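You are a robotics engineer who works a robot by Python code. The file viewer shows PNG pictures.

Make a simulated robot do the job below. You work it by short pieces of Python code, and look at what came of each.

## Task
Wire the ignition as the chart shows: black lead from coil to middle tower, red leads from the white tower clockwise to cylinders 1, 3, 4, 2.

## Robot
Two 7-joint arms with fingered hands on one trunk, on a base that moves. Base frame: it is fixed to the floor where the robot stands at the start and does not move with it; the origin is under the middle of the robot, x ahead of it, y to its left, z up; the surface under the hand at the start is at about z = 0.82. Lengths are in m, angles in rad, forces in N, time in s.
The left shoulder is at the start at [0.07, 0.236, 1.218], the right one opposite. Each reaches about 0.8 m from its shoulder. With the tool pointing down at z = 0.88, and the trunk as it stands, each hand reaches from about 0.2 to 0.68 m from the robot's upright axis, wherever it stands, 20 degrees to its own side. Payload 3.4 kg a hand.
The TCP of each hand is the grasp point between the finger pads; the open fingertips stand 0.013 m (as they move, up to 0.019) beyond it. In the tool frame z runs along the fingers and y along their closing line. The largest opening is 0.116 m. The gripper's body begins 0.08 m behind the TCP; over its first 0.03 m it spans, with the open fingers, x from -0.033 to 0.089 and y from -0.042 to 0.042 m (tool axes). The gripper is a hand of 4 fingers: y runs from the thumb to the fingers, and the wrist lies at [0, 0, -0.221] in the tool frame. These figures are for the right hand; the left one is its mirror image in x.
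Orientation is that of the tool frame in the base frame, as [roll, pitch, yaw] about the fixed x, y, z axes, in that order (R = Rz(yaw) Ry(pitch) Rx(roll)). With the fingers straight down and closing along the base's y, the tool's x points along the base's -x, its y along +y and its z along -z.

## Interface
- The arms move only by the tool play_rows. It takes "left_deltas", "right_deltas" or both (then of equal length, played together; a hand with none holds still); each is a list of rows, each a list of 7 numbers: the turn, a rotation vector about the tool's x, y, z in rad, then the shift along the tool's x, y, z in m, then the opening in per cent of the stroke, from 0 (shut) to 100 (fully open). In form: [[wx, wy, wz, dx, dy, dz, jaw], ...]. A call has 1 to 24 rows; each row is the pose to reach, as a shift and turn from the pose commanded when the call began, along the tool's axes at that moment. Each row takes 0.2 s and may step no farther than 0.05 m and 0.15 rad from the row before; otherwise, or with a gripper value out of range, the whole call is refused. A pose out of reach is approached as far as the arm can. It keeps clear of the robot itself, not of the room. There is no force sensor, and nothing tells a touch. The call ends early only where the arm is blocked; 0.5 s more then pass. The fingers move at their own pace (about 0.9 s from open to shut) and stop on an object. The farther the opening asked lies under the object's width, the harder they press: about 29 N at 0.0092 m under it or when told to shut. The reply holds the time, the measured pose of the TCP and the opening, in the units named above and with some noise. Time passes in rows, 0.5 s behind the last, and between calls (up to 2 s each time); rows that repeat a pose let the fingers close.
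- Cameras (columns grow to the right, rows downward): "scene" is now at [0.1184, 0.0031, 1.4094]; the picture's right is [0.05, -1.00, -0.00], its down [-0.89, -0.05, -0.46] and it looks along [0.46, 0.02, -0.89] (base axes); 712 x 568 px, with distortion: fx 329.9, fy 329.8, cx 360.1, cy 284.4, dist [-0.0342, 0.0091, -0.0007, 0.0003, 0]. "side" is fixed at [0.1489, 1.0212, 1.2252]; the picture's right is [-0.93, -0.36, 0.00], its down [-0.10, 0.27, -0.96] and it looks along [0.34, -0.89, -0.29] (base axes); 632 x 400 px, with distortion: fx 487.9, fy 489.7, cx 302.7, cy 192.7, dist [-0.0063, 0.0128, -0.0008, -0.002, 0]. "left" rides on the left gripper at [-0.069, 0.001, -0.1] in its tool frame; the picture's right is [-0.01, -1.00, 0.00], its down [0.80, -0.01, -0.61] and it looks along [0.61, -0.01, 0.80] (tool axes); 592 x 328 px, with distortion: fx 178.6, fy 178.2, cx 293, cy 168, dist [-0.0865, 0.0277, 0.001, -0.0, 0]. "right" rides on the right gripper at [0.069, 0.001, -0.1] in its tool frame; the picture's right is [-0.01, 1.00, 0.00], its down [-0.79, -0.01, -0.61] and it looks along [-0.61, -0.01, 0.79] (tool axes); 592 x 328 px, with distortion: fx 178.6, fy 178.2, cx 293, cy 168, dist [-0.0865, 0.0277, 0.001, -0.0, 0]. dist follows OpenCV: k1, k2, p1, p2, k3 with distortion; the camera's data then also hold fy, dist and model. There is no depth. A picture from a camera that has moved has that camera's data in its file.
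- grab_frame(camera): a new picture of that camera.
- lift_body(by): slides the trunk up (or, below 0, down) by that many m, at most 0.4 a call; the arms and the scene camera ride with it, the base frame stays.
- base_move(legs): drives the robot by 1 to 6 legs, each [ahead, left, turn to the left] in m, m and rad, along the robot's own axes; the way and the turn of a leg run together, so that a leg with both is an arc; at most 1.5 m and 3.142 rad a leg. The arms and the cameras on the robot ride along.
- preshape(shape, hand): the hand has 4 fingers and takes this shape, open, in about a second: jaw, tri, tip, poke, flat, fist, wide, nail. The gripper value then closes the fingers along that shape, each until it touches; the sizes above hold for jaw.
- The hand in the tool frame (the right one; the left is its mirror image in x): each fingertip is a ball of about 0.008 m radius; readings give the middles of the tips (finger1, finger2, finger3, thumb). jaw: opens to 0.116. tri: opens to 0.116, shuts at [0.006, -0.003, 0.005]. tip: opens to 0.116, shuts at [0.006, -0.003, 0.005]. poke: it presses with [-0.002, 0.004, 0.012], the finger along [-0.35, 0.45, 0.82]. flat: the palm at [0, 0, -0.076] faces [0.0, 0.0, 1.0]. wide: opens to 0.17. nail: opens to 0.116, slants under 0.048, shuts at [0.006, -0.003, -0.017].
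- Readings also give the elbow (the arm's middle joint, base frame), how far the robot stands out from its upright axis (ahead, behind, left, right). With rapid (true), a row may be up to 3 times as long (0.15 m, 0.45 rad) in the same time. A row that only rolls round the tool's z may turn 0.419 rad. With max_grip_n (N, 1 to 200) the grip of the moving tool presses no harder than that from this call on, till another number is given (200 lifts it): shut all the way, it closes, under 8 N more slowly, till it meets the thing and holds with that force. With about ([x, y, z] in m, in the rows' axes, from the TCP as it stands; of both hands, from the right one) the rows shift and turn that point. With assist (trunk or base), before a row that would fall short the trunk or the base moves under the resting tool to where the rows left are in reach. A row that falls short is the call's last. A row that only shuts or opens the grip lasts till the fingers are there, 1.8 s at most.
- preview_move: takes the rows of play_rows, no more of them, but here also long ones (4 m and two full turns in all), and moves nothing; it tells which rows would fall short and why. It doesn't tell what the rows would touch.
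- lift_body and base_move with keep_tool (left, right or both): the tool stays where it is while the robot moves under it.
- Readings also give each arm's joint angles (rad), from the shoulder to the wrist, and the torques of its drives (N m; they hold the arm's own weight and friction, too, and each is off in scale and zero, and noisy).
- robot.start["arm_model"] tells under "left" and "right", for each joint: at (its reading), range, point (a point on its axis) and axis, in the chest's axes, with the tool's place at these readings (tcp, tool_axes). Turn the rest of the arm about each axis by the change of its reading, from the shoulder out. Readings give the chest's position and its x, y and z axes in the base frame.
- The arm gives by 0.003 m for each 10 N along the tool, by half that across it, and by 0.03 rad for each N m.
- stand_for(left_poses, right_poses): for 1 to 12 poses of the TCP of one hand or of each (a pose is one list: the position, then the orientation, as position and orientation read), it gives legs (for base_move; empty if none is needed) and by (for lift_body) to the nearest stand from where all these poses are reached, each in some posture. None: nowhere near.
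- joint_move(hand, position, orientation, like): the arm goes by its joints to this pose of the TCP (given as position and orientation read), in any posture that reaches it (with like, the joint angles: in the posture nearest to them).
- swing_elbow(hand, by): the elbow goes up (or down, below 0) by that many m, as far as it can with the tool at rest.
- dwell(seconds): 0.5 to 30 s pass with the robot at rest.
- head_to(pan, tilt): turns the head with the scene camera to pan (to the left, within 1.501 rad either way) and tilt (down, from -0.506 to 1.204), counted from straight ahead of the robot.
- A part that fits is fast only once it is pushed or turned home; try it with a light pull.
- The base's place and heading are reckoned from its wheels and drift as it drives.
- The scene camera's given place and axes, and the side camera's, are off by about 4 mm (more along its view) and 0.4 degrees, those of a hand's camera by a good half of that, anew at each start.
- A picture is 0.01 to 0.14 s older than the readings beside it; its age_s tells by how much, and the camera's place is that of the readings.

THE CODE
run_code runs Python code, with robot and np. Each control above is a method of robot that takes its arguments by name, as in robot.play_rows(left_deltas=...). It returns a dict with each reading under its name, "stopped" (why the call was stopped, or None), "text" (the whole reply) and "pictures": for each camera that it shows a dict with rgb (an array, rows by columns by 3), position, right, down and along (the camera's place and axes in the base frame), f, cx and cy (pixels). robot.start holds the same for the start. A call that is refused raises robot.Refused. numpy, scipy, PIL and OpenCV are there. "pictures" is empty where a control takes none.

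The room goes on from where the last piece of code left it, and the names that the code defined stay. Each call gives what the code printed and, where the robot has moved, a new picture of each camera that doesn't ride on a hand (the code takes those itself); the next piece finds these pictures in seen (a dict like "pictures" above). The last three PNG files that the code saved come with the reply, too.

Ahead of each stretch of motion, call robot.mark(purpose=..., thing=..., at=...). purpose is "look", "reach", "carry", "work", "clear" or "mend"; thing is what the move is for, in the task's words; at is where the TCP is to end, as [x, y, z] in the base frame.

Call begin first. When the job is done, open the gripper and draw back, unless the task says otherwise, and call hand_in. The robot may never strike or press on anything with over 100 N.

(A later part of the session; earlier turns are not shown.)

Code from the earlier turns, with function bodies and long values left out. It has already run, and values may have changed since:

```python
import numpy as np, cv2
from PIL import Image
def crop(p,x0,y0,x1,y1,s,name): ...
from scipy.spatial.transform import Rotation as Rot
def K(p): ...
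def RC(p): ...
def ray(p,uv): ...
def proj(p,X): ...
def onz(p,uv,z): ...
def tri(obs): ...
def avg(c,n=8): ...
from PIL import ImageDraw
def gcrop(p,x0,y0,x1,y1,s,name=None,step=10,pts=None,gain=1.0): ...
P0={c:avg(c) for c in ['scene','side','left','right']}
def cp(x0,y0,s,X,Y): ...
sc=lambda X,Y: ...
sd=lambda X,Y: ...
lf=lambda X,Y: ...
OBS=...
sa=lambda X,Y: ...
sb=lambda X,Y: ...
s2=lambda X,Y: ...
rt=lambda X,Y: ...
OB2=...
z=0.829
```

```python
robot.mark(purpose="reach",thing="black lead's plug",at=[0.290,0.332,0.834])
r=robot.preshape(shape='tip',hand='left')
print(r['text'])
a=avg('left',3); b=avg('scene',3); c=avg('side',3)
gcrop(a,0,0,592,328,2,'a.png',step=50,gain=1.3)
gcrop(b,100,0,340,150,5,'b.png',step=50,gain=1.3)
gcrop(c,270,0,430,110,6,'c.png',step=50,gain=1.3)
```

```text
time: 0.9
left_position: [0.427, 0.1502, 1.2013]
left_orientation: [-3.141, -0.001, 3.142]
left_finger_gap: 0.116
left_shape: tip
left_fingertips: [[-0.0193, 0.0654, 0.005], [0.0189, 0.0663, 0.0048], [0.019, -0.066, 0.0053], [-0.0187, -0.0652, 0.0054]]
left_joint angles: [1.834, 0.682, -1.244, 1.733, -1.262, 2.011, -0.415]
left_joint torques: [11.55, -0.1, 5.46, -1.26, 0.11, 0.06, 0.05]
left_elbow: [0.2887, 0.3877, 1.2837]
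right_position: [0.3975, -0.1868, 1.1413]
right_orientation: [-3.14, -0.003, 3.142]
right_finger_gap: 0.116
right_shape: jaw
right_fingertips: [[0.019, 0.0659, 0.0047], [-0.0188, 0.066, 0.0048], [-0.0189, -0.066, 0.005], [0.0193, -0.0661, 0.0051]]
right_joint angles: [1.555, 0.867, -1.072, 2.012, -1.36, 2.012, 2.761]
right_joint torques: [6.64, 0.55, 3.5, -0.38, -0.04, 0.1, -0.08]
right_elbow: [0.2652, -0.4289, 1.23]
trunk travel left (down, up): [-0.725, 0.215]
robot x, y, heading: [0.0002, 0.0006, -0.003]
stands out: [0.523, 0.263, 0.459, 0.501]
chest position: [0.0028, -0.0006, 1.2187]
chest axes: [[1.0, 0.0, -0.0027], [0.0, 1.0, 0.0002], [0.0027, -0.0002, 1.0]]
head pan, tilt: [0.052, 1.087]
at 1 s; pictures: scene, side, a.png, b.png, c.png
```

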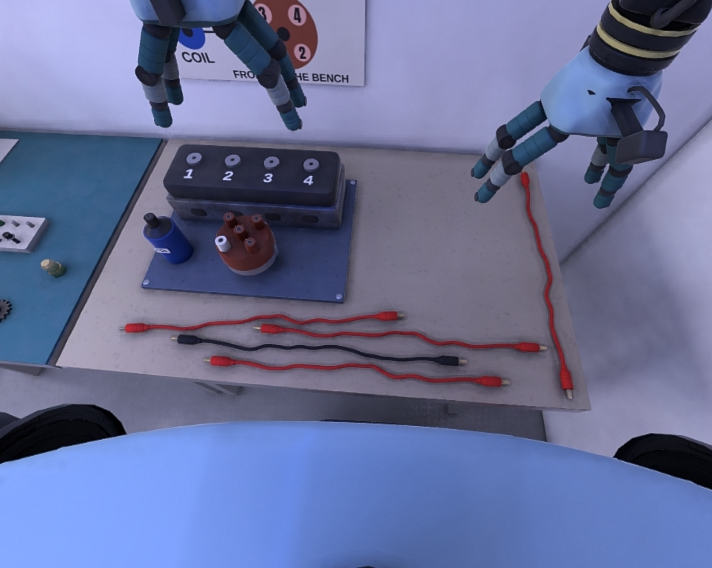

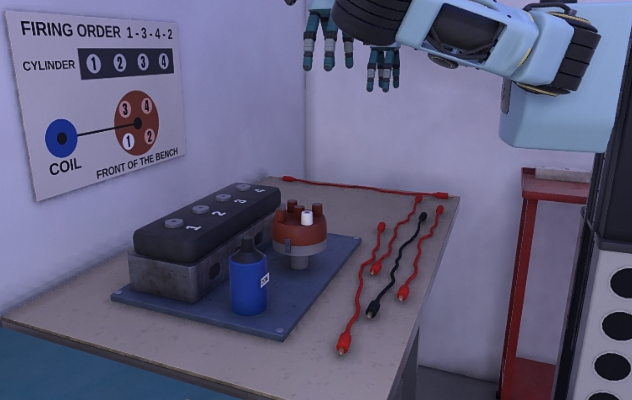

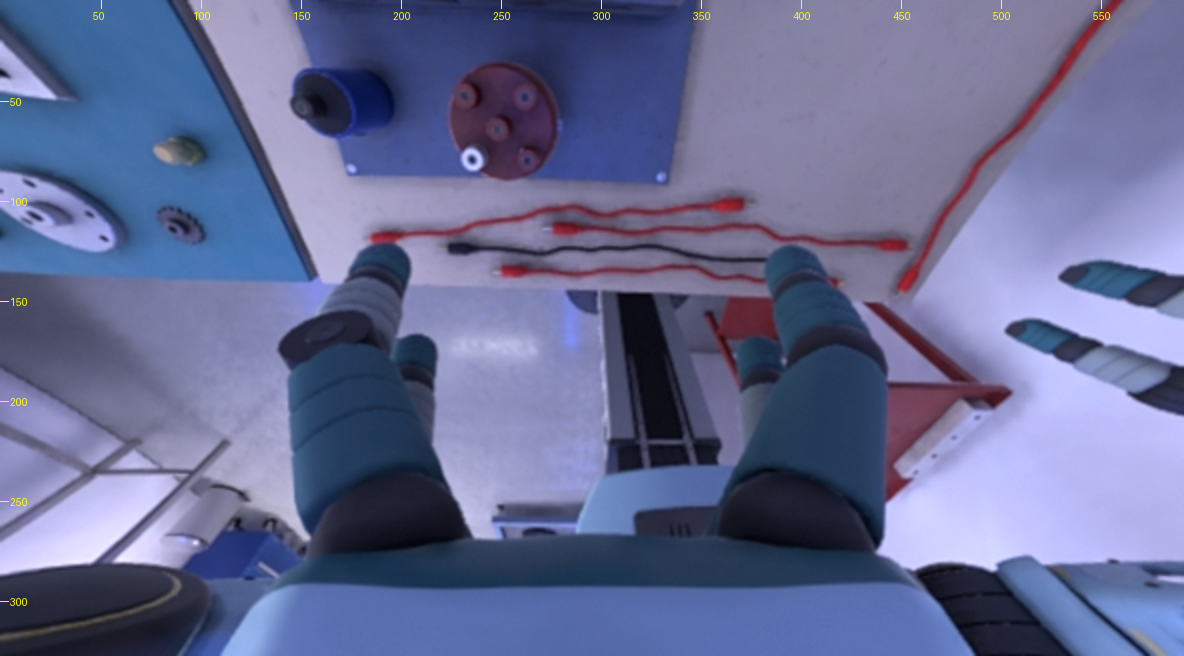

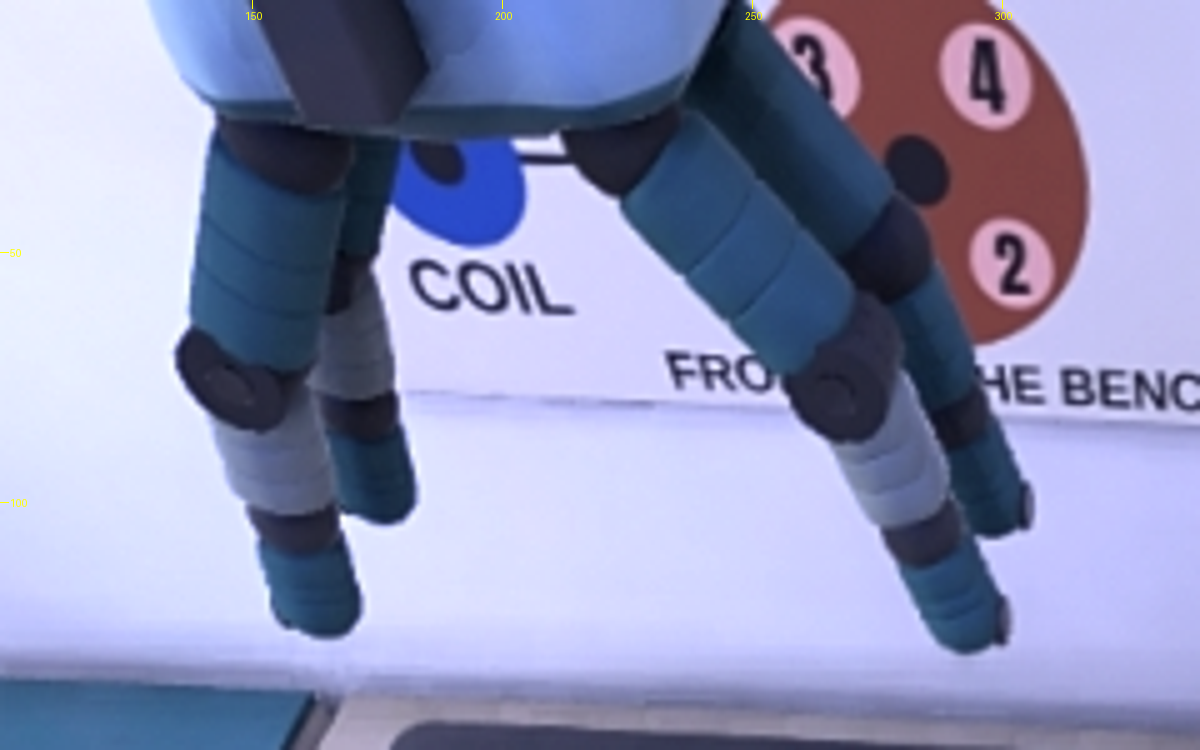

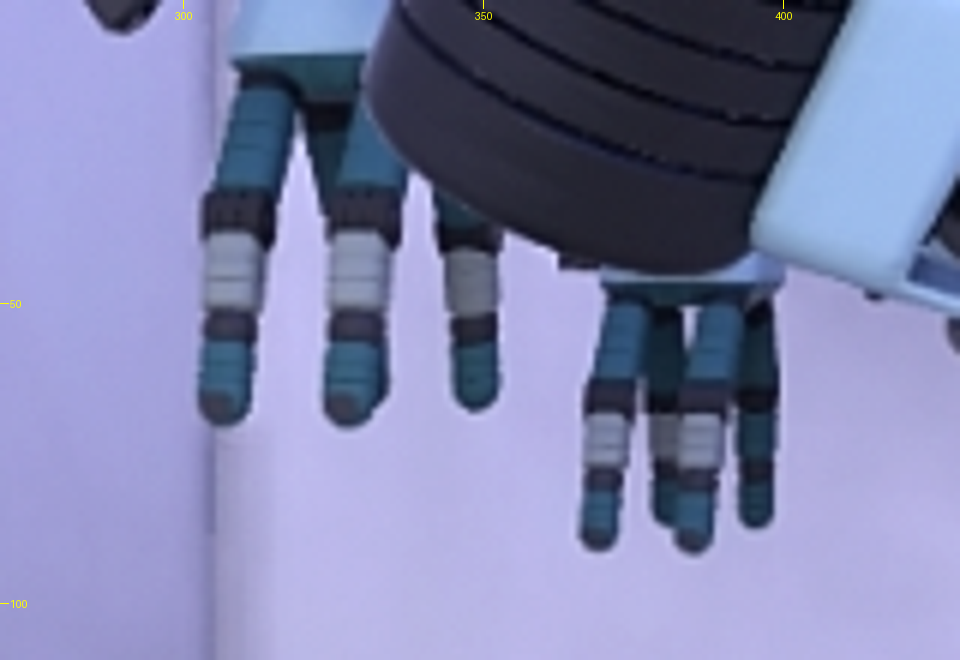

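```python
AM=robot.start['arm_model']
S=dict(r)   # latest readings
def Rof(o): return Rot.from_euler('xyz',o).as_matrix()
def eul(R): return Rot.from_matrix(R).as_euler('xyz')
def chest(S): return np.array(S['chest position']),np.array(S['chest axes']).T
def rod(a,t):
    a=a/np.linalg.norm(a);Kx=np.array([[0,-a[2],a[1]],[a[2],0,-a[0]],[-a[1],a[0],0]]);return np.eye(3)+np.sin(t)*Kx+(1-np.cos(t))*Kx@Kx
def fk(h,q,cpos=None,cR=None,full=False):
    m=AM[h]; R=np.eye(3);t=np.zeros(3);pts=[];axs=[]
    for i in range(7):
        p=np.array(m['point'][i]);a=np.array(m['axis'][i])
        pts.append(R@p+t);axs.append(R@a)
        Ri=rod(a,q[i]-m['at'][i]); ti=p-Ri@p
        t=R@ti+t;R=R@Ri
    if cpos is None: cpos,cR=chest(S)
    pos=cR@(R@np.array(m['tcp'])+t)+cpos; Rt=cR@R@np.array(m['tool_axes']).T
    if full: return pos,Rt,np.array(pts)@cR.T+cpos,np.array(axs)@cR.T
    return pos,Rt
for h in ['left','right']:
    p,R=fk(h,S[h+'_joint angles']);print(p,eul(R),S[h+'_position'])
def ik(h,pos,R,q0,cpos=None,cR=None,it=80,center=0.0):
    rg=np.array(AM[h]['range']);q=np.array(q0,float);mid=rg.mean(1);half=(rg[:,1]-rg[:,0])/2
    for k in range(it):
        p,Rt,pts,axs=fk(h,q,cpos,cR,True)
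        e=np.r_[pos-p,0.3*Rot.from_matrix(R@Rt.T).as_rotvec()]
        J=np.vstack([np.cross(axs,p-pts).T,0.3*axs.T])
        Jp=J.T@np.linalg.inv(J@J.T+1e-4*np.eye(6))
        dq=Jp@e
        if center and k<it-10:
            u=(q-mid)/half
            dq+=(np.eye(7)-np.linalg.pinv(J)@J)@(-center*u**5)
        n=np.abs(dq).max()
        if n>0.3: dq*=0.3/n
        q=np.clip(q+dq,rg[:,0],rg[:,1])
        if n<1e-5: break
    p,Rt,pts,axs=fk(h,q,cpos,cR,True)
    err=np.linalg.norm(pos-p)+0.3*np.linalg.norm(Rot.from_matrix(R@Rt.T).as_rotvec())
    return q,err,np.min(np.minimum(q-rg[:,0],rg[:,1]-q)),pts
def toolR(h,d,az_dir,theta,s):
    """d: pin direction; az_dir: unit vector normal to d, so that tool z = d cos(theta)+az_dir sin(theta); s=+1: pin leans to the camera's side"""
    d=np.array(d,float);d/=np.linalg.norm(d);a=np.array(az_dir,float);a-=d*(a@d);a/=np.linalg.norm(a)
    z=d*np.cos(theta)+a*np.sin(theta); c=s*(d*np.sin(theta)-a*np.cos(theta))
    x=c if h=='right' else -c
    return np.array([x,np.cross(z,x),z]).T
def best_ik(h,pos,R,n=10,cpos=None,cR=None):
    rg=np.array(AM[h]['range']);rs=np.random.RandomState(0);out=[]
    for i in range(n):
        q0=np.array(S[h+'_joint angles']) if i==0 else rs.uniform(rg[:,0]*.8,rg[:,1]*.8)
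        q,e,m,pts=ik(h,pos,R,q0,cpos,cR,center=0.3)
        if e<0.002: out.append((m,q,pts))
    out.sort(key=lambda a:-a[0]);return out
import time;t0=time.time()
for h,pos,d in [('left',[0.29,0.332,0.83],[0,1,0]),('right',[0.277,-0.147,0.83],[0,-1,0]),('left',[0.277,-0.147,0.83],[0,-1,0])]:
  for th,s in [(45,1),(60,1),(60,-1),(90,1),(90,-1)]:
    R=toolR(h,d,[0,0,-1],np.radians(th),s)
    o=best_ik(h,np.array(pos),R,6)
    print(h,pos,th,s,[(round(m,2),q.round(2).tolist(),pts[3].round(2).tolist()) for m,q,pts in o[:1]])
print(time.time()-t0)
```

```text
[0.4229 0.1502 1.2032] [-3.141  -0.0002 -3.1411] [0.427, 0.1502, 1.2013]
[ 0.3932 -0.1868  1.1431] [-3.1414  0.0013  3.1408] [0.3975, -0.1868, 1.1413]
left [0.29, 0.332, 0.83] 45 1 [(np.float64(0.21), [-0.42, -0.19, -0.12, 2.15, 2.12, 1.69, -0.12], [-0.01, 0.18, 0.96])]
left [0.29, 0.332, 0.83] 60 1 [(np.float64(0.24), [1.07, 1.17, -1.81, 2.27, -2.37, 1.7, 1.28], [0.18, 0.48, 1.15])]
left [0.29, 0.332, 0.83] 60 -1 [(np.float64(0.24), [1.14, 1.16, -1.89, 2.27, -2.35, 1.68, -1.85], [0.19, 0.48, 1.15])]
left [0.29, 0.332, 0.83] 90 1 [(np.float64(0.23), [-0.23, 1.57, -0.42, 2.28, -2.03, 1.1, 0.83], [0.09, 0.51, 1.2])]
left [0.29, 0.332, 0.83] 90 -1 [(np.float64(0.23), [0.56, 1.57, -1.21, 2.28, -2.03, 1.1, -2.31], [0.09, 0.51, 1.2])]
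right [0.277, -0.147, 0.83] 45 1 [(np.float64(0.29), [1.44, 0.05, -2.24, 1.84, -1.67, 1.72, 1.87], [0.34, -0.23, 1.17])]
right [0.277, -0.147, 0.83] 60 1 [(np.float64(0.4), [1.44, 0.31, -2.14, 2.05, -1.85, 1.61, 1.85], [0.33, -0.3, 1.17])]
right [0.277, -0.147, 0.83] 60 -1 [(np.float64(0.41), [1.46, 0.3, -2.16, 2.05, -1.83, 1.59, -1.29], [0.33, -0.29, 1.17])]
right [0.277, -0.147, 0.83] 90 1 [(np.float64(0.18), [1.05, 0.93, -1.72, 2.33, -2.2, 1.39, 1.48], [0.23, -0.44, 1.12])]
right [0.277, -0.147, 0.83] 90 -1 [(np.float64(0.18), [1.08, 0.93, -1.76, 2.33, -2.19, 1.38, -1.65], [0.23, -0.44, 1.13])]
left [0.277, -0.147, 0.83] 45 1 [(np.float64(0.62), [0.22, 0.26, -1.09, 1.89, 0.67, -1.05, 1.07], [0.14, 0.28, 0.96])]
left [0.277, -0.147, 0.83] 60 1 [(np.float64(0.59), [1.02, 0.2, -1.75, 1.85, -2.27, 0.94, -1.38], [0.3, 0.26, 1.07])]
left [0.277, -0.147, 0.83] 60 -1 [(np.float64(0.62), [0.75, 0.22, -1.52, 1.85, 0.76, -1.12, -1.57], [0.26, 0.27, 1.02])]
left [0.277, -0.147, 0.83] 90 1 [(np.float64(0.18), [1.21, -0.22, -1.82, 1.47, -1.91, 1.38, -1.37], [0.31, 0.15, 1.12])]
left [0.277, -0.147, 0.83] 90 -1 [(np.float64(0.21), [1.08, -0.2, -1.72, 1.47, 1.09, -1.49, -1.41], [0.3, 0.15, 1.09])]
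9.152386903762817
at 1 s; pictures: none, as the robot has not moved
```

```python
from scipy.spatial.transform import Slerp
from scipy.interpolate import PchipInterpolator, CubicSpline
def meas(h,S_=None):
    S_=S_ or S; return np.array(S_[h+'_position'],float),Rof(S_[h+'_orientation'])
CMD={h:meas(h) for h in ['left','right']}
JAW={'left':100.,'right':100.}
def sync(h): CMD[h]=meas(h)
def upd(r):
    global S
    S={k:v for k,v in r.items() if k!='pictures'}
def torows(h,poses):
    p0,R0=CMD[h]
    return [list(map(float,np.r_[Rot.from_matrix(R0.T@R).as_rotvec(),R0.T@(p-p0),np.clip(j,0,100)])) for p,R,j in poses]
def brief(hs=('left','right')):
    for h in hs:
        p,R=meas(h);pc,Rc=CMD[h]
        print(h,'p',p,'err mm',((p-pc)*1e3).round(1),'rot',Rot.from_matrix(R@Rc.T).as_rotvec().round(3),'gap',S[h+'_finger_gap'],'q',S[h+'_joint angles'],'elb',S[h+'_elbow'])
    print('t',S['time'],'chest',S['chest position'],'stopped',S['stopped'])
def play(left=None,right=None,**kw):
    n=max(len(left or []),len(right or []))
    L={}
    for h,ps in (('left',left),('right',right)):
        if ps: L[h]=list(ps)+[ps[-1]]*(n-len(ps))
    nch=int(np.ceil(n/24));ed=np.linspace(0,n,nch+1).round().astype(int)
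    for a,b in zip(ed[:-1],ed[1:]):
        args={h+'_deltas':torows(h,ps[a:b]) for h,ps in L.items()}
        r=robot.play_rows(**args,**kw);upd(r)
        for h,ps in L.items(): CMD[h]=(np.array(ps[b-1][0]),ps[b-1][1]);JAW[h]=ps[b-1][2]
        if r['stopped']:
            print('STOPPED',r['stopped']);print(r['text']);return r
    return r
def preview(left=None,right=None):
    args={}
    for h,ps in (('left',left),('right',right)):
        if ps:
            idx=np.unique(np.linspace(0,len(ps)-1,min(24,len(ps))).round().astype(int))
            args[h+'_deltas']=torows(h,[ps[i] for i in idx])
    return robot.preview_move(**args)['text']
def path(h,wps,v=0.04,w=0.13,n=None,start=None,ease=True):
    """smooth path through waypoints (pos,R,jaw) from the commanded pose"""
    st=start or (CMD[h][0],CMD[h][1],JAW[h])
    W=[st]+list(wps)
    ps=np.array([a[0] for a in W],float);Rs=Rot.from_matrix([a[1] for a in W]);js=np.array([a[2] for a in W],float)
    seg=[max(np.linalg.norm(ps[i+1]-ps[i])/v,(Rs[i].inv()*Rs[i+1]).magnitude()/w,0.3) for i in range(len(W)-1)]
    T=np.r_[0,np.cumsum(seg)];fp=PchipInterpolator(T,ps);fr=Slerp(T,Rs)
    N=n or max(1,int(np.ceil(T[-1])))
    while True:
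        u=np.arange(1,N+1)/N
        if ease and N>3: u=u-0.12*np.sin(2*np.pi*u)/(2*np.pi)
        t=np.clip(u*T[-1],0,T[-1]);out=[(fp(x),fr(x).as_matrix(),float(np.interp(x,T,js))) for x in t]
        prev=st;ok=True
        for o in out:
            if np.linalg.norm(o[0]-prev[0])>0.049 or Rot.from_matrix(prev[1].T@o[1]).magnitude()>0.148: ok=False
            prev=o
        if ok: return out
        N+=1
ps=path('left',[(np.array([0.385,0.21,1.11]),CMD['left'][1],25)],n=5)
print(preview(left=ps))
r=play(left=ps);brief();print(S['left_fingertips'])
L1=avg('left',4); b=avg('scene',4); c=avg('side',4)
gcrop(L1,0,0,592,328,2,'a.png',step=50,gain=1.3)
gcrop(b,60,30,300,250,5,'b.png',step=50,gain=1.3)
gcrop(c,270,0,430,140,6,'c.png',step=50,gain=1.3)
```

```text
every row is in reach
left fingertips at the last pose, as now bent (base frame): [[0.403, 0.277, 1.106], [0.365, 0.277, 1.106], [0.365, 0.145, 1.106], [0.403, 0.145, 1.106]]
left p [0.383  0.2107 1.109 ] err mm [-2.   0.7 -1. ] rot [-0. -0.  0.] gap 0.0278 q [1.829, 1.065, -1.471, 2.128, -1.288, 1.777, -0.471] elb [0.2219, 0.4618, 1.2625]
right p [ 0.3969 -0.1861  1.1406] err mm [-0.6  0.7 -0.7] rot [0. 0. 0.] gap 0.116 q [1.552, 0.869, -1.073, 2.016, -1.36, 2.009, 2.763] elb [0.2649, -0.4261, 1.2315]
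t 3.3 chest [0.0025, -0.0002, 1.2191] stopped None
[[-0.0194, 0.0219, 0.005], [0.0191, 0.0225, 0.0053], [0.0195, -0.0222, 0.0055], [-0.0191, -0.0218, 0.0036]]
at 3 s; pictures: scene, side, a.png, b.png, c.png
```

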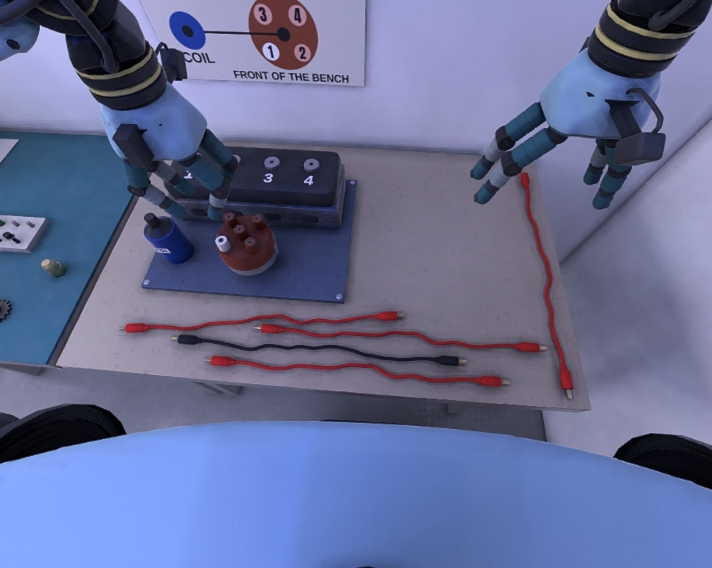

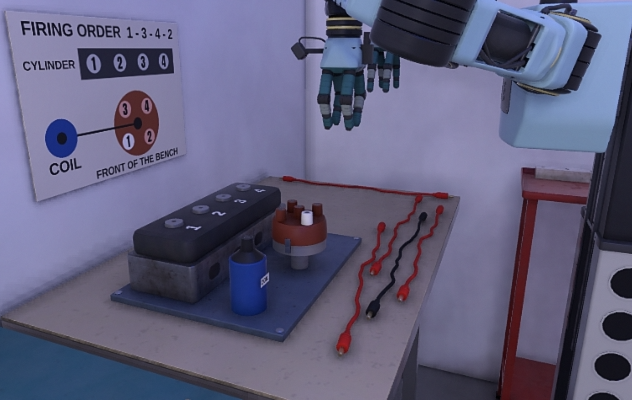

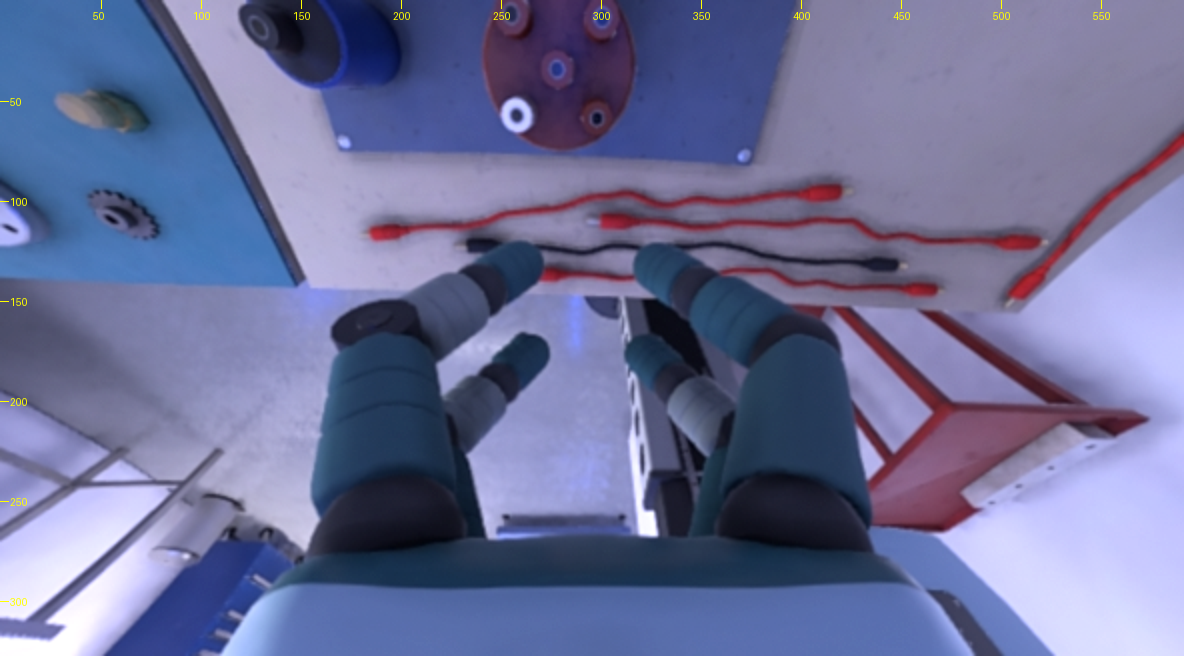

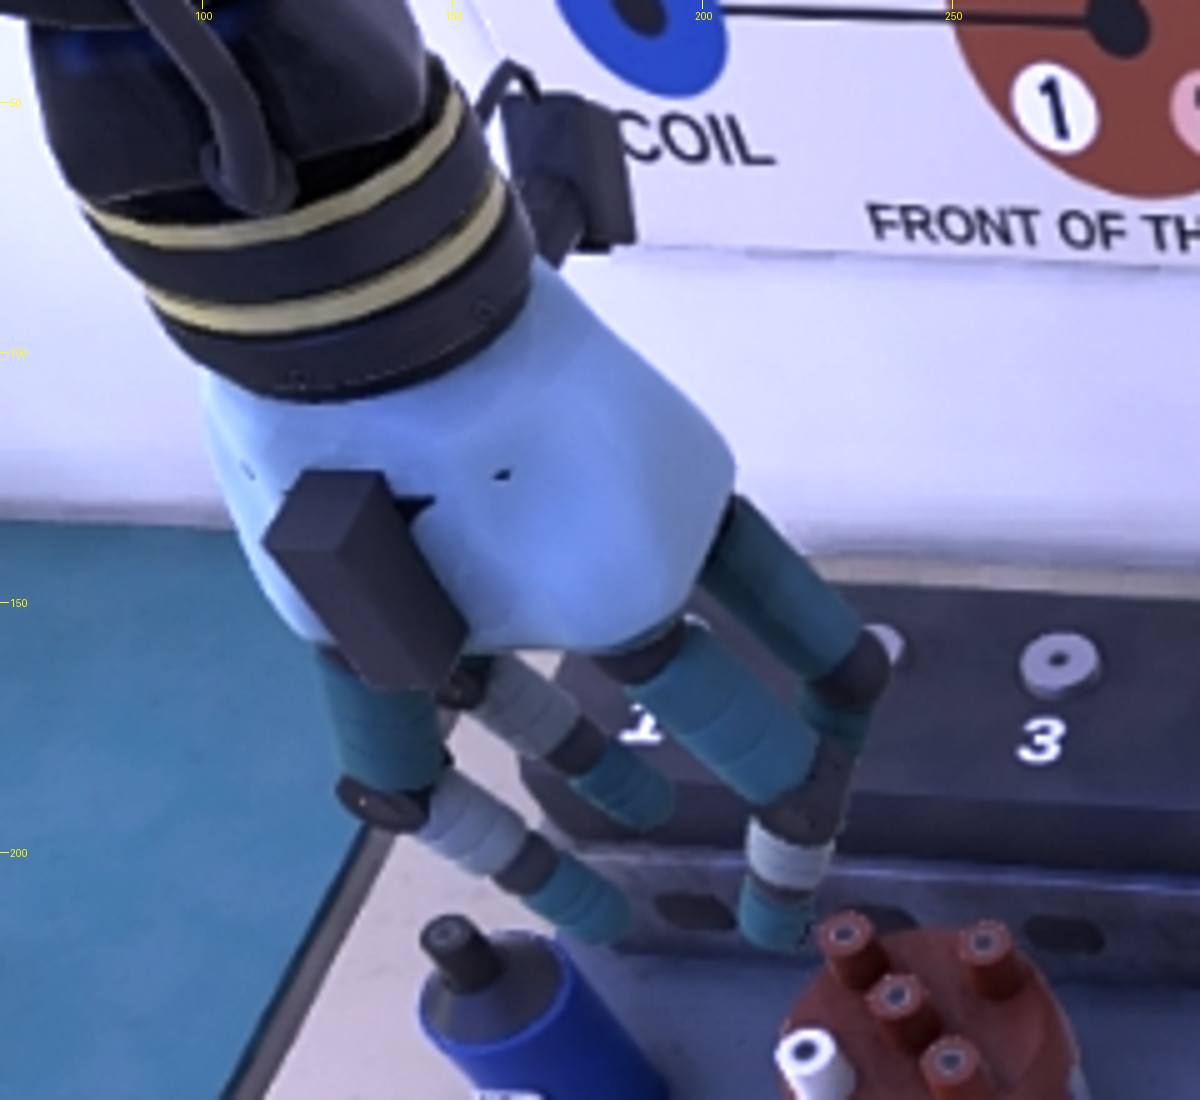

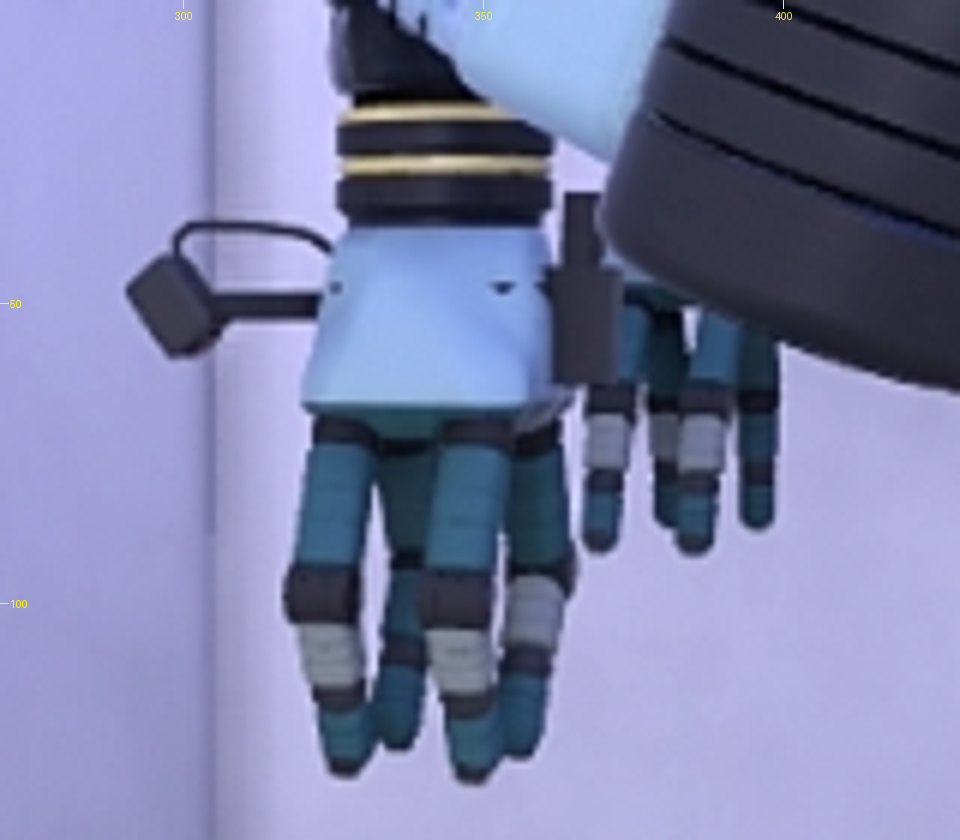

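```python
SOCK={'c1':[0.6352,0.37,0.9421],'c2':[0.6336,0.2898,0.942],'c3':[0.6317,0.2097,0.9415],'c4':[0.6296,0.1295,0.9412],'coil':[0.4777,0.4033,0.9477],'tW':[0.4334,0.2589,0.9479],'tM':[0.4582,0.2328,0.9475],'t3':[0.4842,0.2577,0.9478],'t4':[0.4832,0.2065,0.9478],'t2':[0.432,0.208,0.9473]}
SOCK={k:np.array(v) for k,v in SOCK.items()}
TH=np.radians(35);G=0.025
def gp(h): return np.array([-0.019 if h=='right' else 0.019,0,0.005])
def pick_pose(h,tip,d,th=None,g=None):
    th=th or TH; g=g or G
    d=np.array(d,float);d/=np.linalg.norm(d)
    R=toolR(h,d,[0,0,-1],th,1); return np.array(tip)-d*(0.0145+g)-R@gp(h),R
def ins_pose(h,sock,az,up=0.,th=None,g=None):
    th=th or TH; g=g or G
    a=np.radians(az);R=toolR(h,[0,0,-1],[-np.cos(a),-np.sin(a),0],th,1)
    return np.array(sock)+[0,0,g+up]-R@gp(h),R
# faster numpy ik, with wrist branch
def study(h,pose,off=(0,0,0),n=5):
    c0,cR=chest(S);rg=np.array(AM[h]['range']);rs=np.random.RandomState(1);out={}
    for i in range(n):
        q0=np.array([1.0,0.6,-1.4,1.8,-1.5,1.2,0.])+rs.randn(7)*[.4,.3,.4,.2,.7,.2,1.8]*(i>0)
        q0=np.clip(q0,rg[:,0],rg[:,1])
        q,e,m,pts=ik(h,pose[0],pose[1],q0,c0+off,cR,it=45,center=0.3)
        if e<0.003:
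            b=int(np.sign(q[5]))
            if b not in out or m>out[b][0]: out[b]=(round(float(m),2),q.round(2).tolist(),pts[3].round(2).tolist())
    return out
PL={'K_L':([0.2914,0.3633,0.829],[0,1,0]),'A_L':([0.304,0.469,0.829],[-0.11,1,0]),'B_L':([0.3203,0.2139,0.829],[0,1,0]),'C_L':([0.2548,0.2912,0.829],[0,1,0]),
'K_R':([0.277,-0.1776,0.829],[0,-1,0]),'A_R':([0.3607,-0.069,0.829],[0.1,-1,0]),'B_R':([0.3091,-0.3269,0.829],[0,-1,0]),'C_R':([0.2444,-0.249,0.829],[0,-1,0]),'D_F':([0.769,-0.364,0.829],[1,-0.04,0])}
for k,(t,d) in PL.items():
    for h in ['left','right']:
        print(k,h,study(h,pick_pose(h,t,d)))
for h,k,az in [('right','tM',-90),('right','tM',180),('right','tW',195),('right','t4',-95),('right','t2',-135),('right','c4',-135),('right','c3',-135),('left','coil',180),('left','coil',135),('left','tM',180),('left','tM',90),('left','tW',135),('left','t3',60),('left','t4',-100),('left','t2',-160),('left','c1',135),('left','c2',180),('left','c3',150),('left','c4',180)]:
    print(h,k,az,study(h,ins_pose(h,SOCK[k],az)))
```

```text
K_L left {1: (0.15, [1.47, 0.62, -2.37, 2.08, -2.05, 1.86, 1.68], [0.3, 0.38, 1.17])}
K_L right {1: (0.18, [0.81, -0.23, -1.65, 1.21, -2.22, 0.47, -1.68], [0.26, -0.15, 1.04])}
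A_L left {1: (0.12, [1.28, 1.08, -2.1, 2.02, -2.38, 1.89, 1.31], [0.21, 0.47, 1.16])}
A_L right {}
B_L left {1: (0.2, [1.49, 0.04, -2.3, 1.71, -1.62, 1.81, 1.74], [0.34, 0.23, 1.18])}
B_L right {1: (0.72, [0.82, 0.32, -1.6, 1.71, -2.12, 0.48, -1.81], [0.27, -0.29, 1.04])}
C_L left {1: (0.17, [1.49, 0.28, -2.4, 2.07, -1.77, 1.79, 1.94], [0.33, 0.29, 1.18])}
C_L right {1: (0.38, [0.6, 0.07, -1.52, 1.63, -2.48, 0.63, -1.65], [0.22, -0.23, 0.99])}
K_R left {1: (0.58, [0.61, 0.47, -1.48, 1.92, -2.29, 0.58, -1.82], [0.22, 0.33, 1.01])}
K_R right {1: (0.19, [1.45, -0.08, -2.29, 1.72, -1.53, 1.82, 1.87], [0.34, -0.19, 1.17])}
A_R left {1: (0.58, [0.85, 0.78, -1.58, 1.93, -1.76, 0.38, -2.16], [0.23, 0.41, 1.08])}
A_R right {1: (0.02, [1.26, -0.37, -2.14, 1.06, -1.75, 1.99, 1.44], [0.3, -0.12, 1.13])}
B_R left {1: (0.31, [0.84, -0.09, -1.64, 1.33, -2.17, 0.47, -1.71], [0.27, 0.18, 1.04])}
B_R right {1: (0.19, [1.5, 0.45, -2.36, 1.99, -1.91, 1.82, 1.7], [0.32, -0.34, 1.18])}
C_R left {1: (0.36, [0.5, 0.22, -1.46, 1.8, -2.5, 0.68, -1.72], [0.2, 0.27, 0.98])}
C_R right {1: (0.2, [1.48, 0.11, -2.37, 1.99, -1.64, 1.77, 1.99], [0.34, -0.25, 1.17])}
D_F left {}
D_F right {1: (0.43, [0.98, 0.6, -1.27, 0.76, -2.43, 0.29, -0.92], [0.27, -0.37, 1.09])}
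right tM -90 {1: (0.34, [1.35, -0.06, -1.52, 1.18, -1.58, 0.98, 1.17], [0.33, -0.19, 1.16])}
right tM 180 {}
right tW 195 {}
right t4 -95 {1: (0.42, [1.35, 0.02, -1.51, 1.23, -1.61, 0.97, 1.23], [0.34, -0.21, 1.16])}
right t2 -135 {1: (0.37, [1.24, -0.03, -1.53, 1.65, -2.37, 1.26, 2.5], [0.33, -0.2, 1.13])}
right c4 -135 {1: (0.42, [1.4, 0.02, -1.56, 1.01, -1.88, 0.89, 1.84], [0.34, -0.21, 1.17])}
right c3 -135 {}
left coil 180 {1: (0.34, [0.88, 1.73, -1.18, 2.18, -2.05, 0.75, 2.26], [0.06, 0.51, 1.24])}
left coil 135 {1: (0.76, [0.85, 1.65, -1.11, 1.75, -1.08, 0.87, 0.66], [0.08, 0.51, 1.23])}
left tM 180 {1: (0.07, [0.48, 1.2, -0.74, 2.44, -2.49, 1.38, 2.66], [0.14, 0.48, 1.13])}
left tM 90 {1: (0.77, [1.11, 1.25, -1.24, 1.72, -1.15, 1.24, 0.34], [0.17, 0.49, 1.18])}
left tW 135 {1: (0.25, [0.84, 1.67, -1.12, 2.26, -1.57, 0.71, 1.34], [0.08, 0.51, 1.23])}
left t3 60 {1: (0.41, [1.44, 0.9, -1.59, 1.16, -1.01, 1.6, -0.3], [0.26, 0.43, 1.19])}
left t4 -100 {1: (0.34, [1.81, 0.37, -2.08, 1.66, -1.67, 1.67, -2.07], [0.33, 0.31, 1.27])}
left t2 -160 {1: (0.06, [1.89, 0.91, -2.18, 2.45, -2.31, 1.43, -2.69], [0.25, 0.44, 1.26])}
left c1 135 {1: (0.94, [1.23, 1.02, -1.27, 1.07, -1.27, 1.07, 0.68], [0.23, 0.45, 1.17])}
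left c2 180 {1: (0.63, [1.07, 0.98, -1.16, 1.67, -2.23, 1.1, 2.3], [0.23, 0.45, 1.15])}
left c3 150 {1: (0.93, [1.19, 0.93, -1.3, 1.59, -1.87, 0.93, 1.71], [0.24, 0.44, 1.16])}
left c4 180 {1: (0.4, [1.14, 0.59, -1.26, 1.64, -2.43, 1.31, 2.6], [0.29, 0.37, 1.13])}
at 3 s; pictures: none, as the robot has not moved
```

```python
PL['D_N']=([0.2208,-0.3487,0.829],[-1,0.02,0])
def st1(h,pose,off):
    c0,cR=chest(S);best=None
    for q0 in ([1.4,0.4,-2.1,1.9,-1.8,1.7,1.7],[1.2,0.8,-1.3,1.5,-1.5,1.0,1.0],[1.2,0.3,-1.5,1.5,-2.2,1.2,2.4],[1.4,0.9,-1.6,1.2,-1,1.5,-0.5]):
        q,e,m,pts=ik(h,pose[0],pose[1],q0,c0+off,cR,it=40,center=0.3)
        if e<0.003 and q[5]>0 and (best is None or m>best[0]): best=(round(float(m),2),q)
        if best and best[0]>0.3: break
    return best
cases=[('left',k,pick_pose('left',*PL[k])) for k in ['K_L','A_L','B_L','C_L']]+[('right',k,pick_pose('right',*PL[k])) for k in ['K_R','A_R','B_R','C_R','D_N','D_F']]
cases+=[(h,f'{k}@{az}',ins_pose(h,SOCK[k],az,0.02)) for h,k,az in [('left','coil',120),('right','tM',-90),('left','c1',120),('right','tW',190),('left','t3',60),('right','c3',-110),('right','t4',-80),('right','c4',-100),('right','t2',-135),('left','c2',175)]]
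offs=[(0,0.10,0),(0,0.13,0),(0,0.13,-0.05),(0,0.16,0),(-0.03,0.13,-0.03)]
for h,k,pose in cases:
    res=[st1(h,pose,np.array(o)) for o in offs]
    print(h,k,[b and b[0] for b in res],res[1] and res[1][1].round(2))
print('wall corner', tri([(P0['scene'],np.array((712,121.))),(P0['side'],np.array((305.,100)))])[0])
o,d=ray(P0['side'],(305,100));
for uv in [(712,121),(640,187),(562,262)]:
    o2,d2=ray(P0['scene'],uv); ab=np.linalg.solve(np.array([d[:2],-d2[:2]]).T,o2[:2]-o[:2]);print(o2+d2*ab[1])
```

```text
left K_L [0.21, 0.22, 0.23, 0.21, 0.22] [ 1.5   0.09 -2.34  1.84 -1.63  1.79  1.83]
left A_L [0.16, 0.18, 0.18, 0.2, 0.18] [ 1.48  0.52 -2.33  1.95 -1.88  1.83  1.7 ]
left B_L [0.09, 0.04, 0.06, None, 0.04] [ 1.31 -0.32 -2.17  1.21 -1.59  1.97  1.63]
left C_L [0.21, 0.18, 0.22, 0.14, 0.19] [ 1.42 -0.14 -2.27  1.71 -1.5   1.83  1.93]
right K_R [0.19, 0.17, 0.15, 0.17, 0.18] [ 1.5   0.36 -2.39  2.04 -1.83  1.8   1.84]
right A_R [0.16, 0.18, 0.21, 0.2, 0.18] [ 1.48  0.   -2.29  1.61 -1.7   1.82  1.59]
right B_R [0.12, 0.12, 0.03, 0.15, 0.11] [ 1.29  1.06 -2.16  2.08 -2.45  1.89  1.3 ]
right C_R [0.13, 0.11, 0.09, 0.06, 0.11] [ 1.42  0.71 -2.42  2.22 -2.14  1.9   1.79]
right D_N [0.15, 0.14, 0.04, 0.14, 0.07] [ 1.18  1.15 -1.86  1.23 -1.42  1.86  1.66]
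right D_F [None, None, 0.19, None, None] None
left coil@120 [0.65, 0.58, 0.57, 0.53, 0.7] [ 1.29  1.48 -1.43  1.93 -1.24  0.96  0.83]
right tM@-90 [0.71, 0.81, 0.81, 0.82, 0.76] [ 1.36  0.41 -1.48  1.63 -1.53  1.02  1.15]
left c1@120 [0.88, 0.92, 0.84, 0.95, 0.83] [ 1.36  0.87 -1.41  1.17 -1.24  1.09  0.69]
right tW@190 [0.0, 0.0, 0.0, 0.0, 0.01] [ 1.13 -0.05 -1.43  1.78 -2.61  1.77  3.  ]
left t3@60 [0.51, 0.54, 0.48, 0.57, 0.46] [ 1.46  0.74 -1.56  1.32 -1.02  1.46  0.01]
right c3@-110 [0.42, 0.53, 0.54, 0.63, 0.35] [ 1.39  0.13 -1.44  0.88 -1.46  1.01  1.  ]
right t4@-80 [0.69, 0.79, 0.79, 0.86, 0.72] [ 1.37  0.39 -1.46  1.43 -1.33  1.13  0.76]
right c4@-100 [0.6, 0.69, 0.71, 0.77, 0.46] [ 1.39  0.29 -1.41  0.88 -1.3   1.14  0.65]
right t2@-135 [0.5, 0.42, 0.4, 0.34, 0.51] [ 1.19  0.44 -1.42  2.1  -2.32  1.31  2.42]
left c2@175 [0.56, 0.51, 0.52, 0.47, 0.57] [ 1.27  0.73 -1.36  1.68 -2.26  1.2   2.49]
wall corner [ 0.7639 -0.663   1.0162]
[ 0.8254 -0.7596  0.9358]
[ 0.8198 -0.7449  0.7332]
[ 0.8176 -0.7391  0.3341]
at 3 s; pictures: none, as the robot has not moved
```

```python
robot.mark(purpose="reach",thing="black lead",at=[0.383,0.321,1.109])
r=robot.base_move(legs=[[0,0.11,0]]);upd(r);print(r['text'])
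sync('left');sync('right')
P2={c:avg(c,6) for c in ['scene','side','left','right']}
gcrop(P2['left'],0,0,592,328,2,'a.png',step=50,gain=1.3)
gcrop(P2['right'],0,0,592,328,2,'b.png',step=50,gain=1.3)
# finger shape from the hand camera
pL,RL=meas('left')
def totool(h,X,pose=None):
    p,R=pose or meas(h);return R.T@(np.array(X)-p)
def on_toolx(p,h,uv,x):
    o,d=ray(p,uv);pp,R=meas(h);o=R.T@(o-pp);d=R.T@d;return o+d*(x-o[0])/d[0]
for nm,uv,x in [('tip',(260,131.5),-.019),('j2',(242,144),-.019),('knuckle',(192,165),-.019),('base',(194,262),-.019),('tipR',(329,132),-.019),('knR',(396,166),-.019),('tipfar',(265,177),.019)]:
    print(nm,on_toolx(P2['left'],'left',uv,x))
```

```text
time: 5.0
left_position: [0.3825, 0.3217, 1.1083]
left_orientation: [-3.139, -0.001, 3.142]
left_finger_gap: 0.0282
left_shape: tip
left_fingertips: [[-0.0189, 0.0232, 0.0047], [0.0187, 0.0228, 0.0057], [0.0189, -0.0228, 0.0049], [-0.0189, -0.0221, 0.0051]]
left_joint angles: [1.829, 1.068, -1.471, 2.128, -1.288, 1.777, -0.473]
left_joint torques: [8.59, -1.49, 5.51, -1.31, 0.04, -0.02, -0.03]
left_elbow: [0.2251, 0.5704, 1.2629]
right_position: [0.3962, -0.0759, 1.1409]
right_orientation: [-3.138, -0.003, 3.14]
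right_finger_gap: 0.116
right_shape: jaw
right_fingertips: [[0.019, 0.0659, 0.0047], [-0.0188, 0.066, 0.0048], [-0.0189, -0.066, 0.005], [0.0193, -0.0661, 0.0051]]
right_joint angles: [1.552, 0.867, -1.073, 2.016, -1.36, 2.009, 2.763]
right_joint torques: [6.66, 0.46, 3.46, -0.31, -0.09, 0.15, -0.07]
right_elbow: [0.2673, -0.3197, 1.232]
trunk travel left (down, up): [-0.725, 0.215]
robot x, y, heading: [-0.0026, 0.114, -0.003]
stands out: [0.479, 0.263, 0.529, 0.498]
chest position: [0.0029, 0.1115, 1.2185]
chest axes: [[1.0, -0.0011, -0.0025], [0.0011, 1.0, -0.0019], [0.0025, 0.0019, 1.0]]
head pan, tilt: [0.052, 1.087]
tip [-0.019   0.0233  0.0082]
j2 [-0.019   0.0315 -0.0085]
knuckle [-0.019   0.0521 -0.0295]
base [-0.019   0.0303 -0.0768]
tipR [-0.019  -0.0224  0.0084]
knR [-0.019  -0.0507 -0.0291]
tipfar [0.019  0.023  0.0065]
at 5 s; pictures: scene, side, a.png, b.png
```

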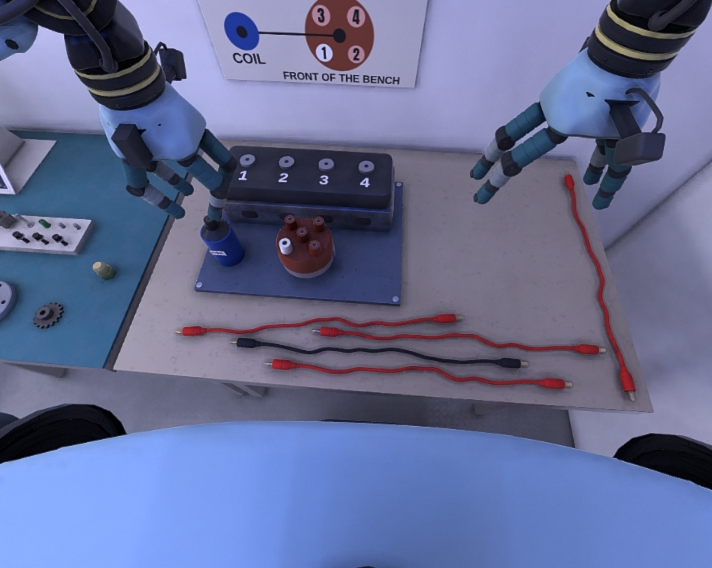

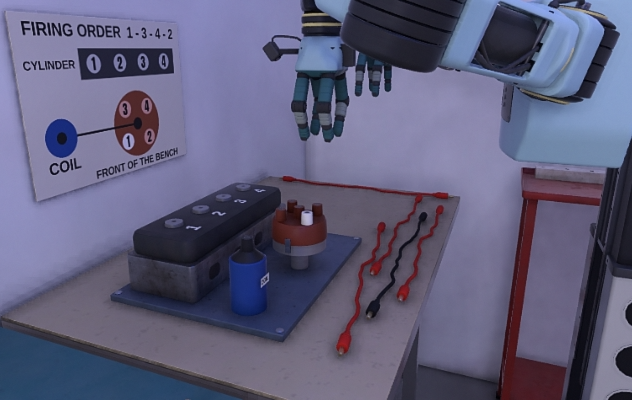

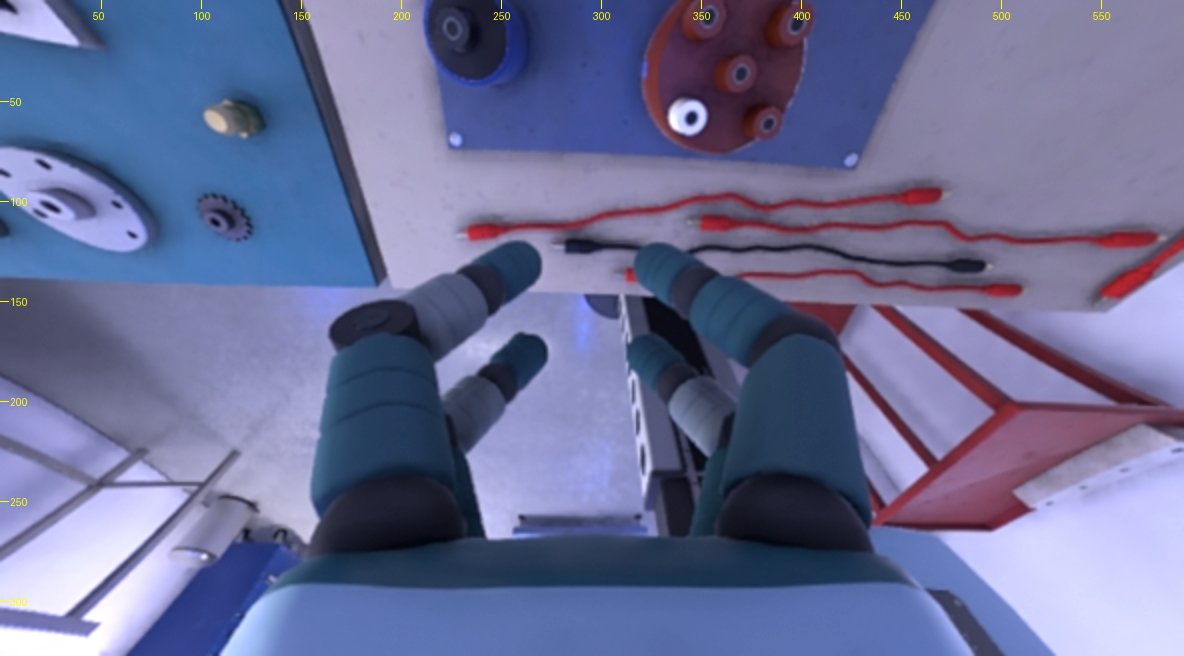

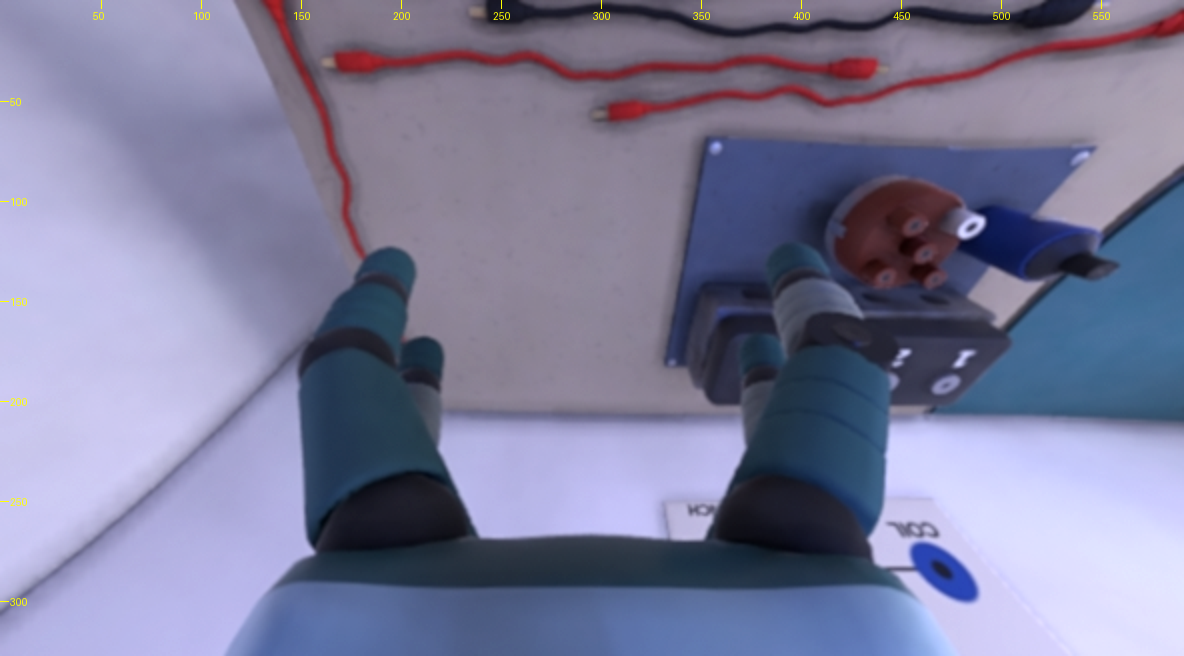

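```python
from scipy import ndimage as ndi
FEAT={k:v.copy() for k,v in SOCK.items()}
FEAT.update(sFL=np.array([0.4038,0.4506,0.831]),sFR=np.array([0.3914,0.0606,0.8308]))
FEAT['sBR']=onz(P0['scene'],cp(120,130,5,1163,262),0.831)
RAD={k:(0.0075 if k[0]=='t' or k=='coil' else 0.010 if k[0]=='c' else 0.008) for k in FEAT}
DC={c:np.zeros(6) for c in ['scene','side','left','right']}
BO=np.zeros(3)
def corr(p,cam,pre=False,dc=None,bo=None,extra=None):
    dc=DC[cam] if dc is None else dc; bo=BO if bo is None else bo
    if extra is not None: dc=dc+extra
    R=RC(p).T; pos=np.array(p['position'])+R@dc[:3]; R=R@Rot.from_rotvec(dc[3:]).as_matrix()
    if pre and cam!='side':
        Rz=Rot.from_rotvec([0,0,bo[2]]).as_matrix();pos=Rz@pos+[bo[0],bo[1],0];R=Rz@R
    q=dict(p);q['position']=pos;q['right'],q['down'],q['along']=R.T;return q
def sample(p,X):
    uv=proj(p,X.reshape(-1,3));im=p['rgb'].astype(np.float32)
    return np.stack([ndi.map_coordinates(im[...,c],[uv[:,1],uv[:,0]],order=3 if False else 1,mode='nearest') for c in range(3)],-1).reshape(X.shape)
def ortho(p,C,half=0.015,res=0.00025,ex=(0,-1,0),ey=(-1,0,0)):
    g=np.arange(-half,half+res/2,res);U,V=np.meshgrid(g,g)
    X=np.array(C)+U[...,None]*np.array(ex)+V[...,None]*np.array(ey)
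    return sample(p,X),g
def symfit(p,C,rad,search=0.004):
    res=0.0002;o,g=ortho(p,C,rad+search+0.001,res);o=ndi.gaussian_filter(o,(1,1,0));n=len(g);c=n//2
    rr=np.linspace(0.0008,rad,14);aa=np.linspace(0,2*np.pi,32,endpoint=False)
    dx=rr[:,None]*np.cos(aa)/res;dy=rr[:,None]*np.sin(aa)/res
    def cost(s):
        v=np.stack([ndi.map_coordinates(o[...,k],[c+s[1]/res+dy,c+s[0]/res+dx],order=1,mode='nearest') for k in range(3)],-1)
        return v.var(1).sum(-1).mean()/(v.reshape(-1,3).var(0).sum()+20)
    gs=np.arange(-search,search+1e-9,0.0008);best=min(((cost((a,b)),a,b) for a in gs for b in gs))
    from scipy.optimize import minimize
    m=minimize(lambda s:cost(s*1e-3),np.array(best[1:])*1e3,method='Nelder-Mead',options=dict(xatol=0.02,fatol=1e-5,initial_simplex=np.array(best[1:])*1e3+np.array([[0,0],[.5,0],[0,.5]])))
    s=m.x*1e-3;X=np.array(C)+s[0]*np.array([0,-1,0])+s[1]*np.array([-1,0,0])
    return X,m.fun
VIEWS=[]
def addview(p,cam,pre=False,keys=None,search=0.004,thr=0.45,sheet=None):
    q=corr(p,cam,pre);H,W=p['rgb'].shape[:2];obs={};tiles=[]
    for k in (keys or FEAT):
        if (FEAT[k]-q['position'])@q['along']<0.03: continue
        uv=proj(q,FEAT[k])[0]
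        dirv=(FEAT[k]-q['position']);
        if dirv@q['along']/np.linalg.norm(dirv)<0.45: continue
        if not(5<uv[0]<W-5 and 5<uv[1]<H-5): continue
        X,c=symfit(q,FEAT[k],RAD[k],search)
        o,g=ortho(q,X,0.015,0.00025);t=Image.fromarray(np.clip(o*1.4,0,255).astype(np.uint8));d=ImageDraw.Draw(t);d.line([58,60,62,60],fill=(0,255,0));d.line([60,58,60,62],fill=(0,255,0));d.text((2,2),f'{len(VIEWS)} {k} {c:.2f}',fill=(255,255,0) if c<thr else (255,0,0));tiles.append(t)
        if c<thr: obs[k]=proj(q,X)[0]
    VIEWS.append(dict(p=p,cam=cam,pre=pre,obs=obs));return tiles
def sheet(rows,name):
    W=max(len(r) for r in rows);im=Image.new('RGB',(121*W,121*len(rows)))
    for j,r in enumerate(rows):
        for i,t in enumerate(r): im.paste(t,(121*i,121*j))
    im.save(name)
rows=[addview(P0['scene'],'scene',True),addview(P0['left'],'left',True),addview(P0['right'],'right',True,search=0.009),addview(L1,'left',True),addview(P2['scene'],'scene'),addview(P2['left'],'left'),addview(P2['right'],'right',search=0.009)]
sheet(rows,'a.png')
VIEWS.append(dict(p=P0['side'],cam='side',pre=False,obs={**{k:np.array(o['side']) for k,o in OBS.items()},'sFL':np.array(s2(59,963)),'sFR':np.array(s2(518,409))}))
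```

```text
at 5 s; pictures: a.png
```

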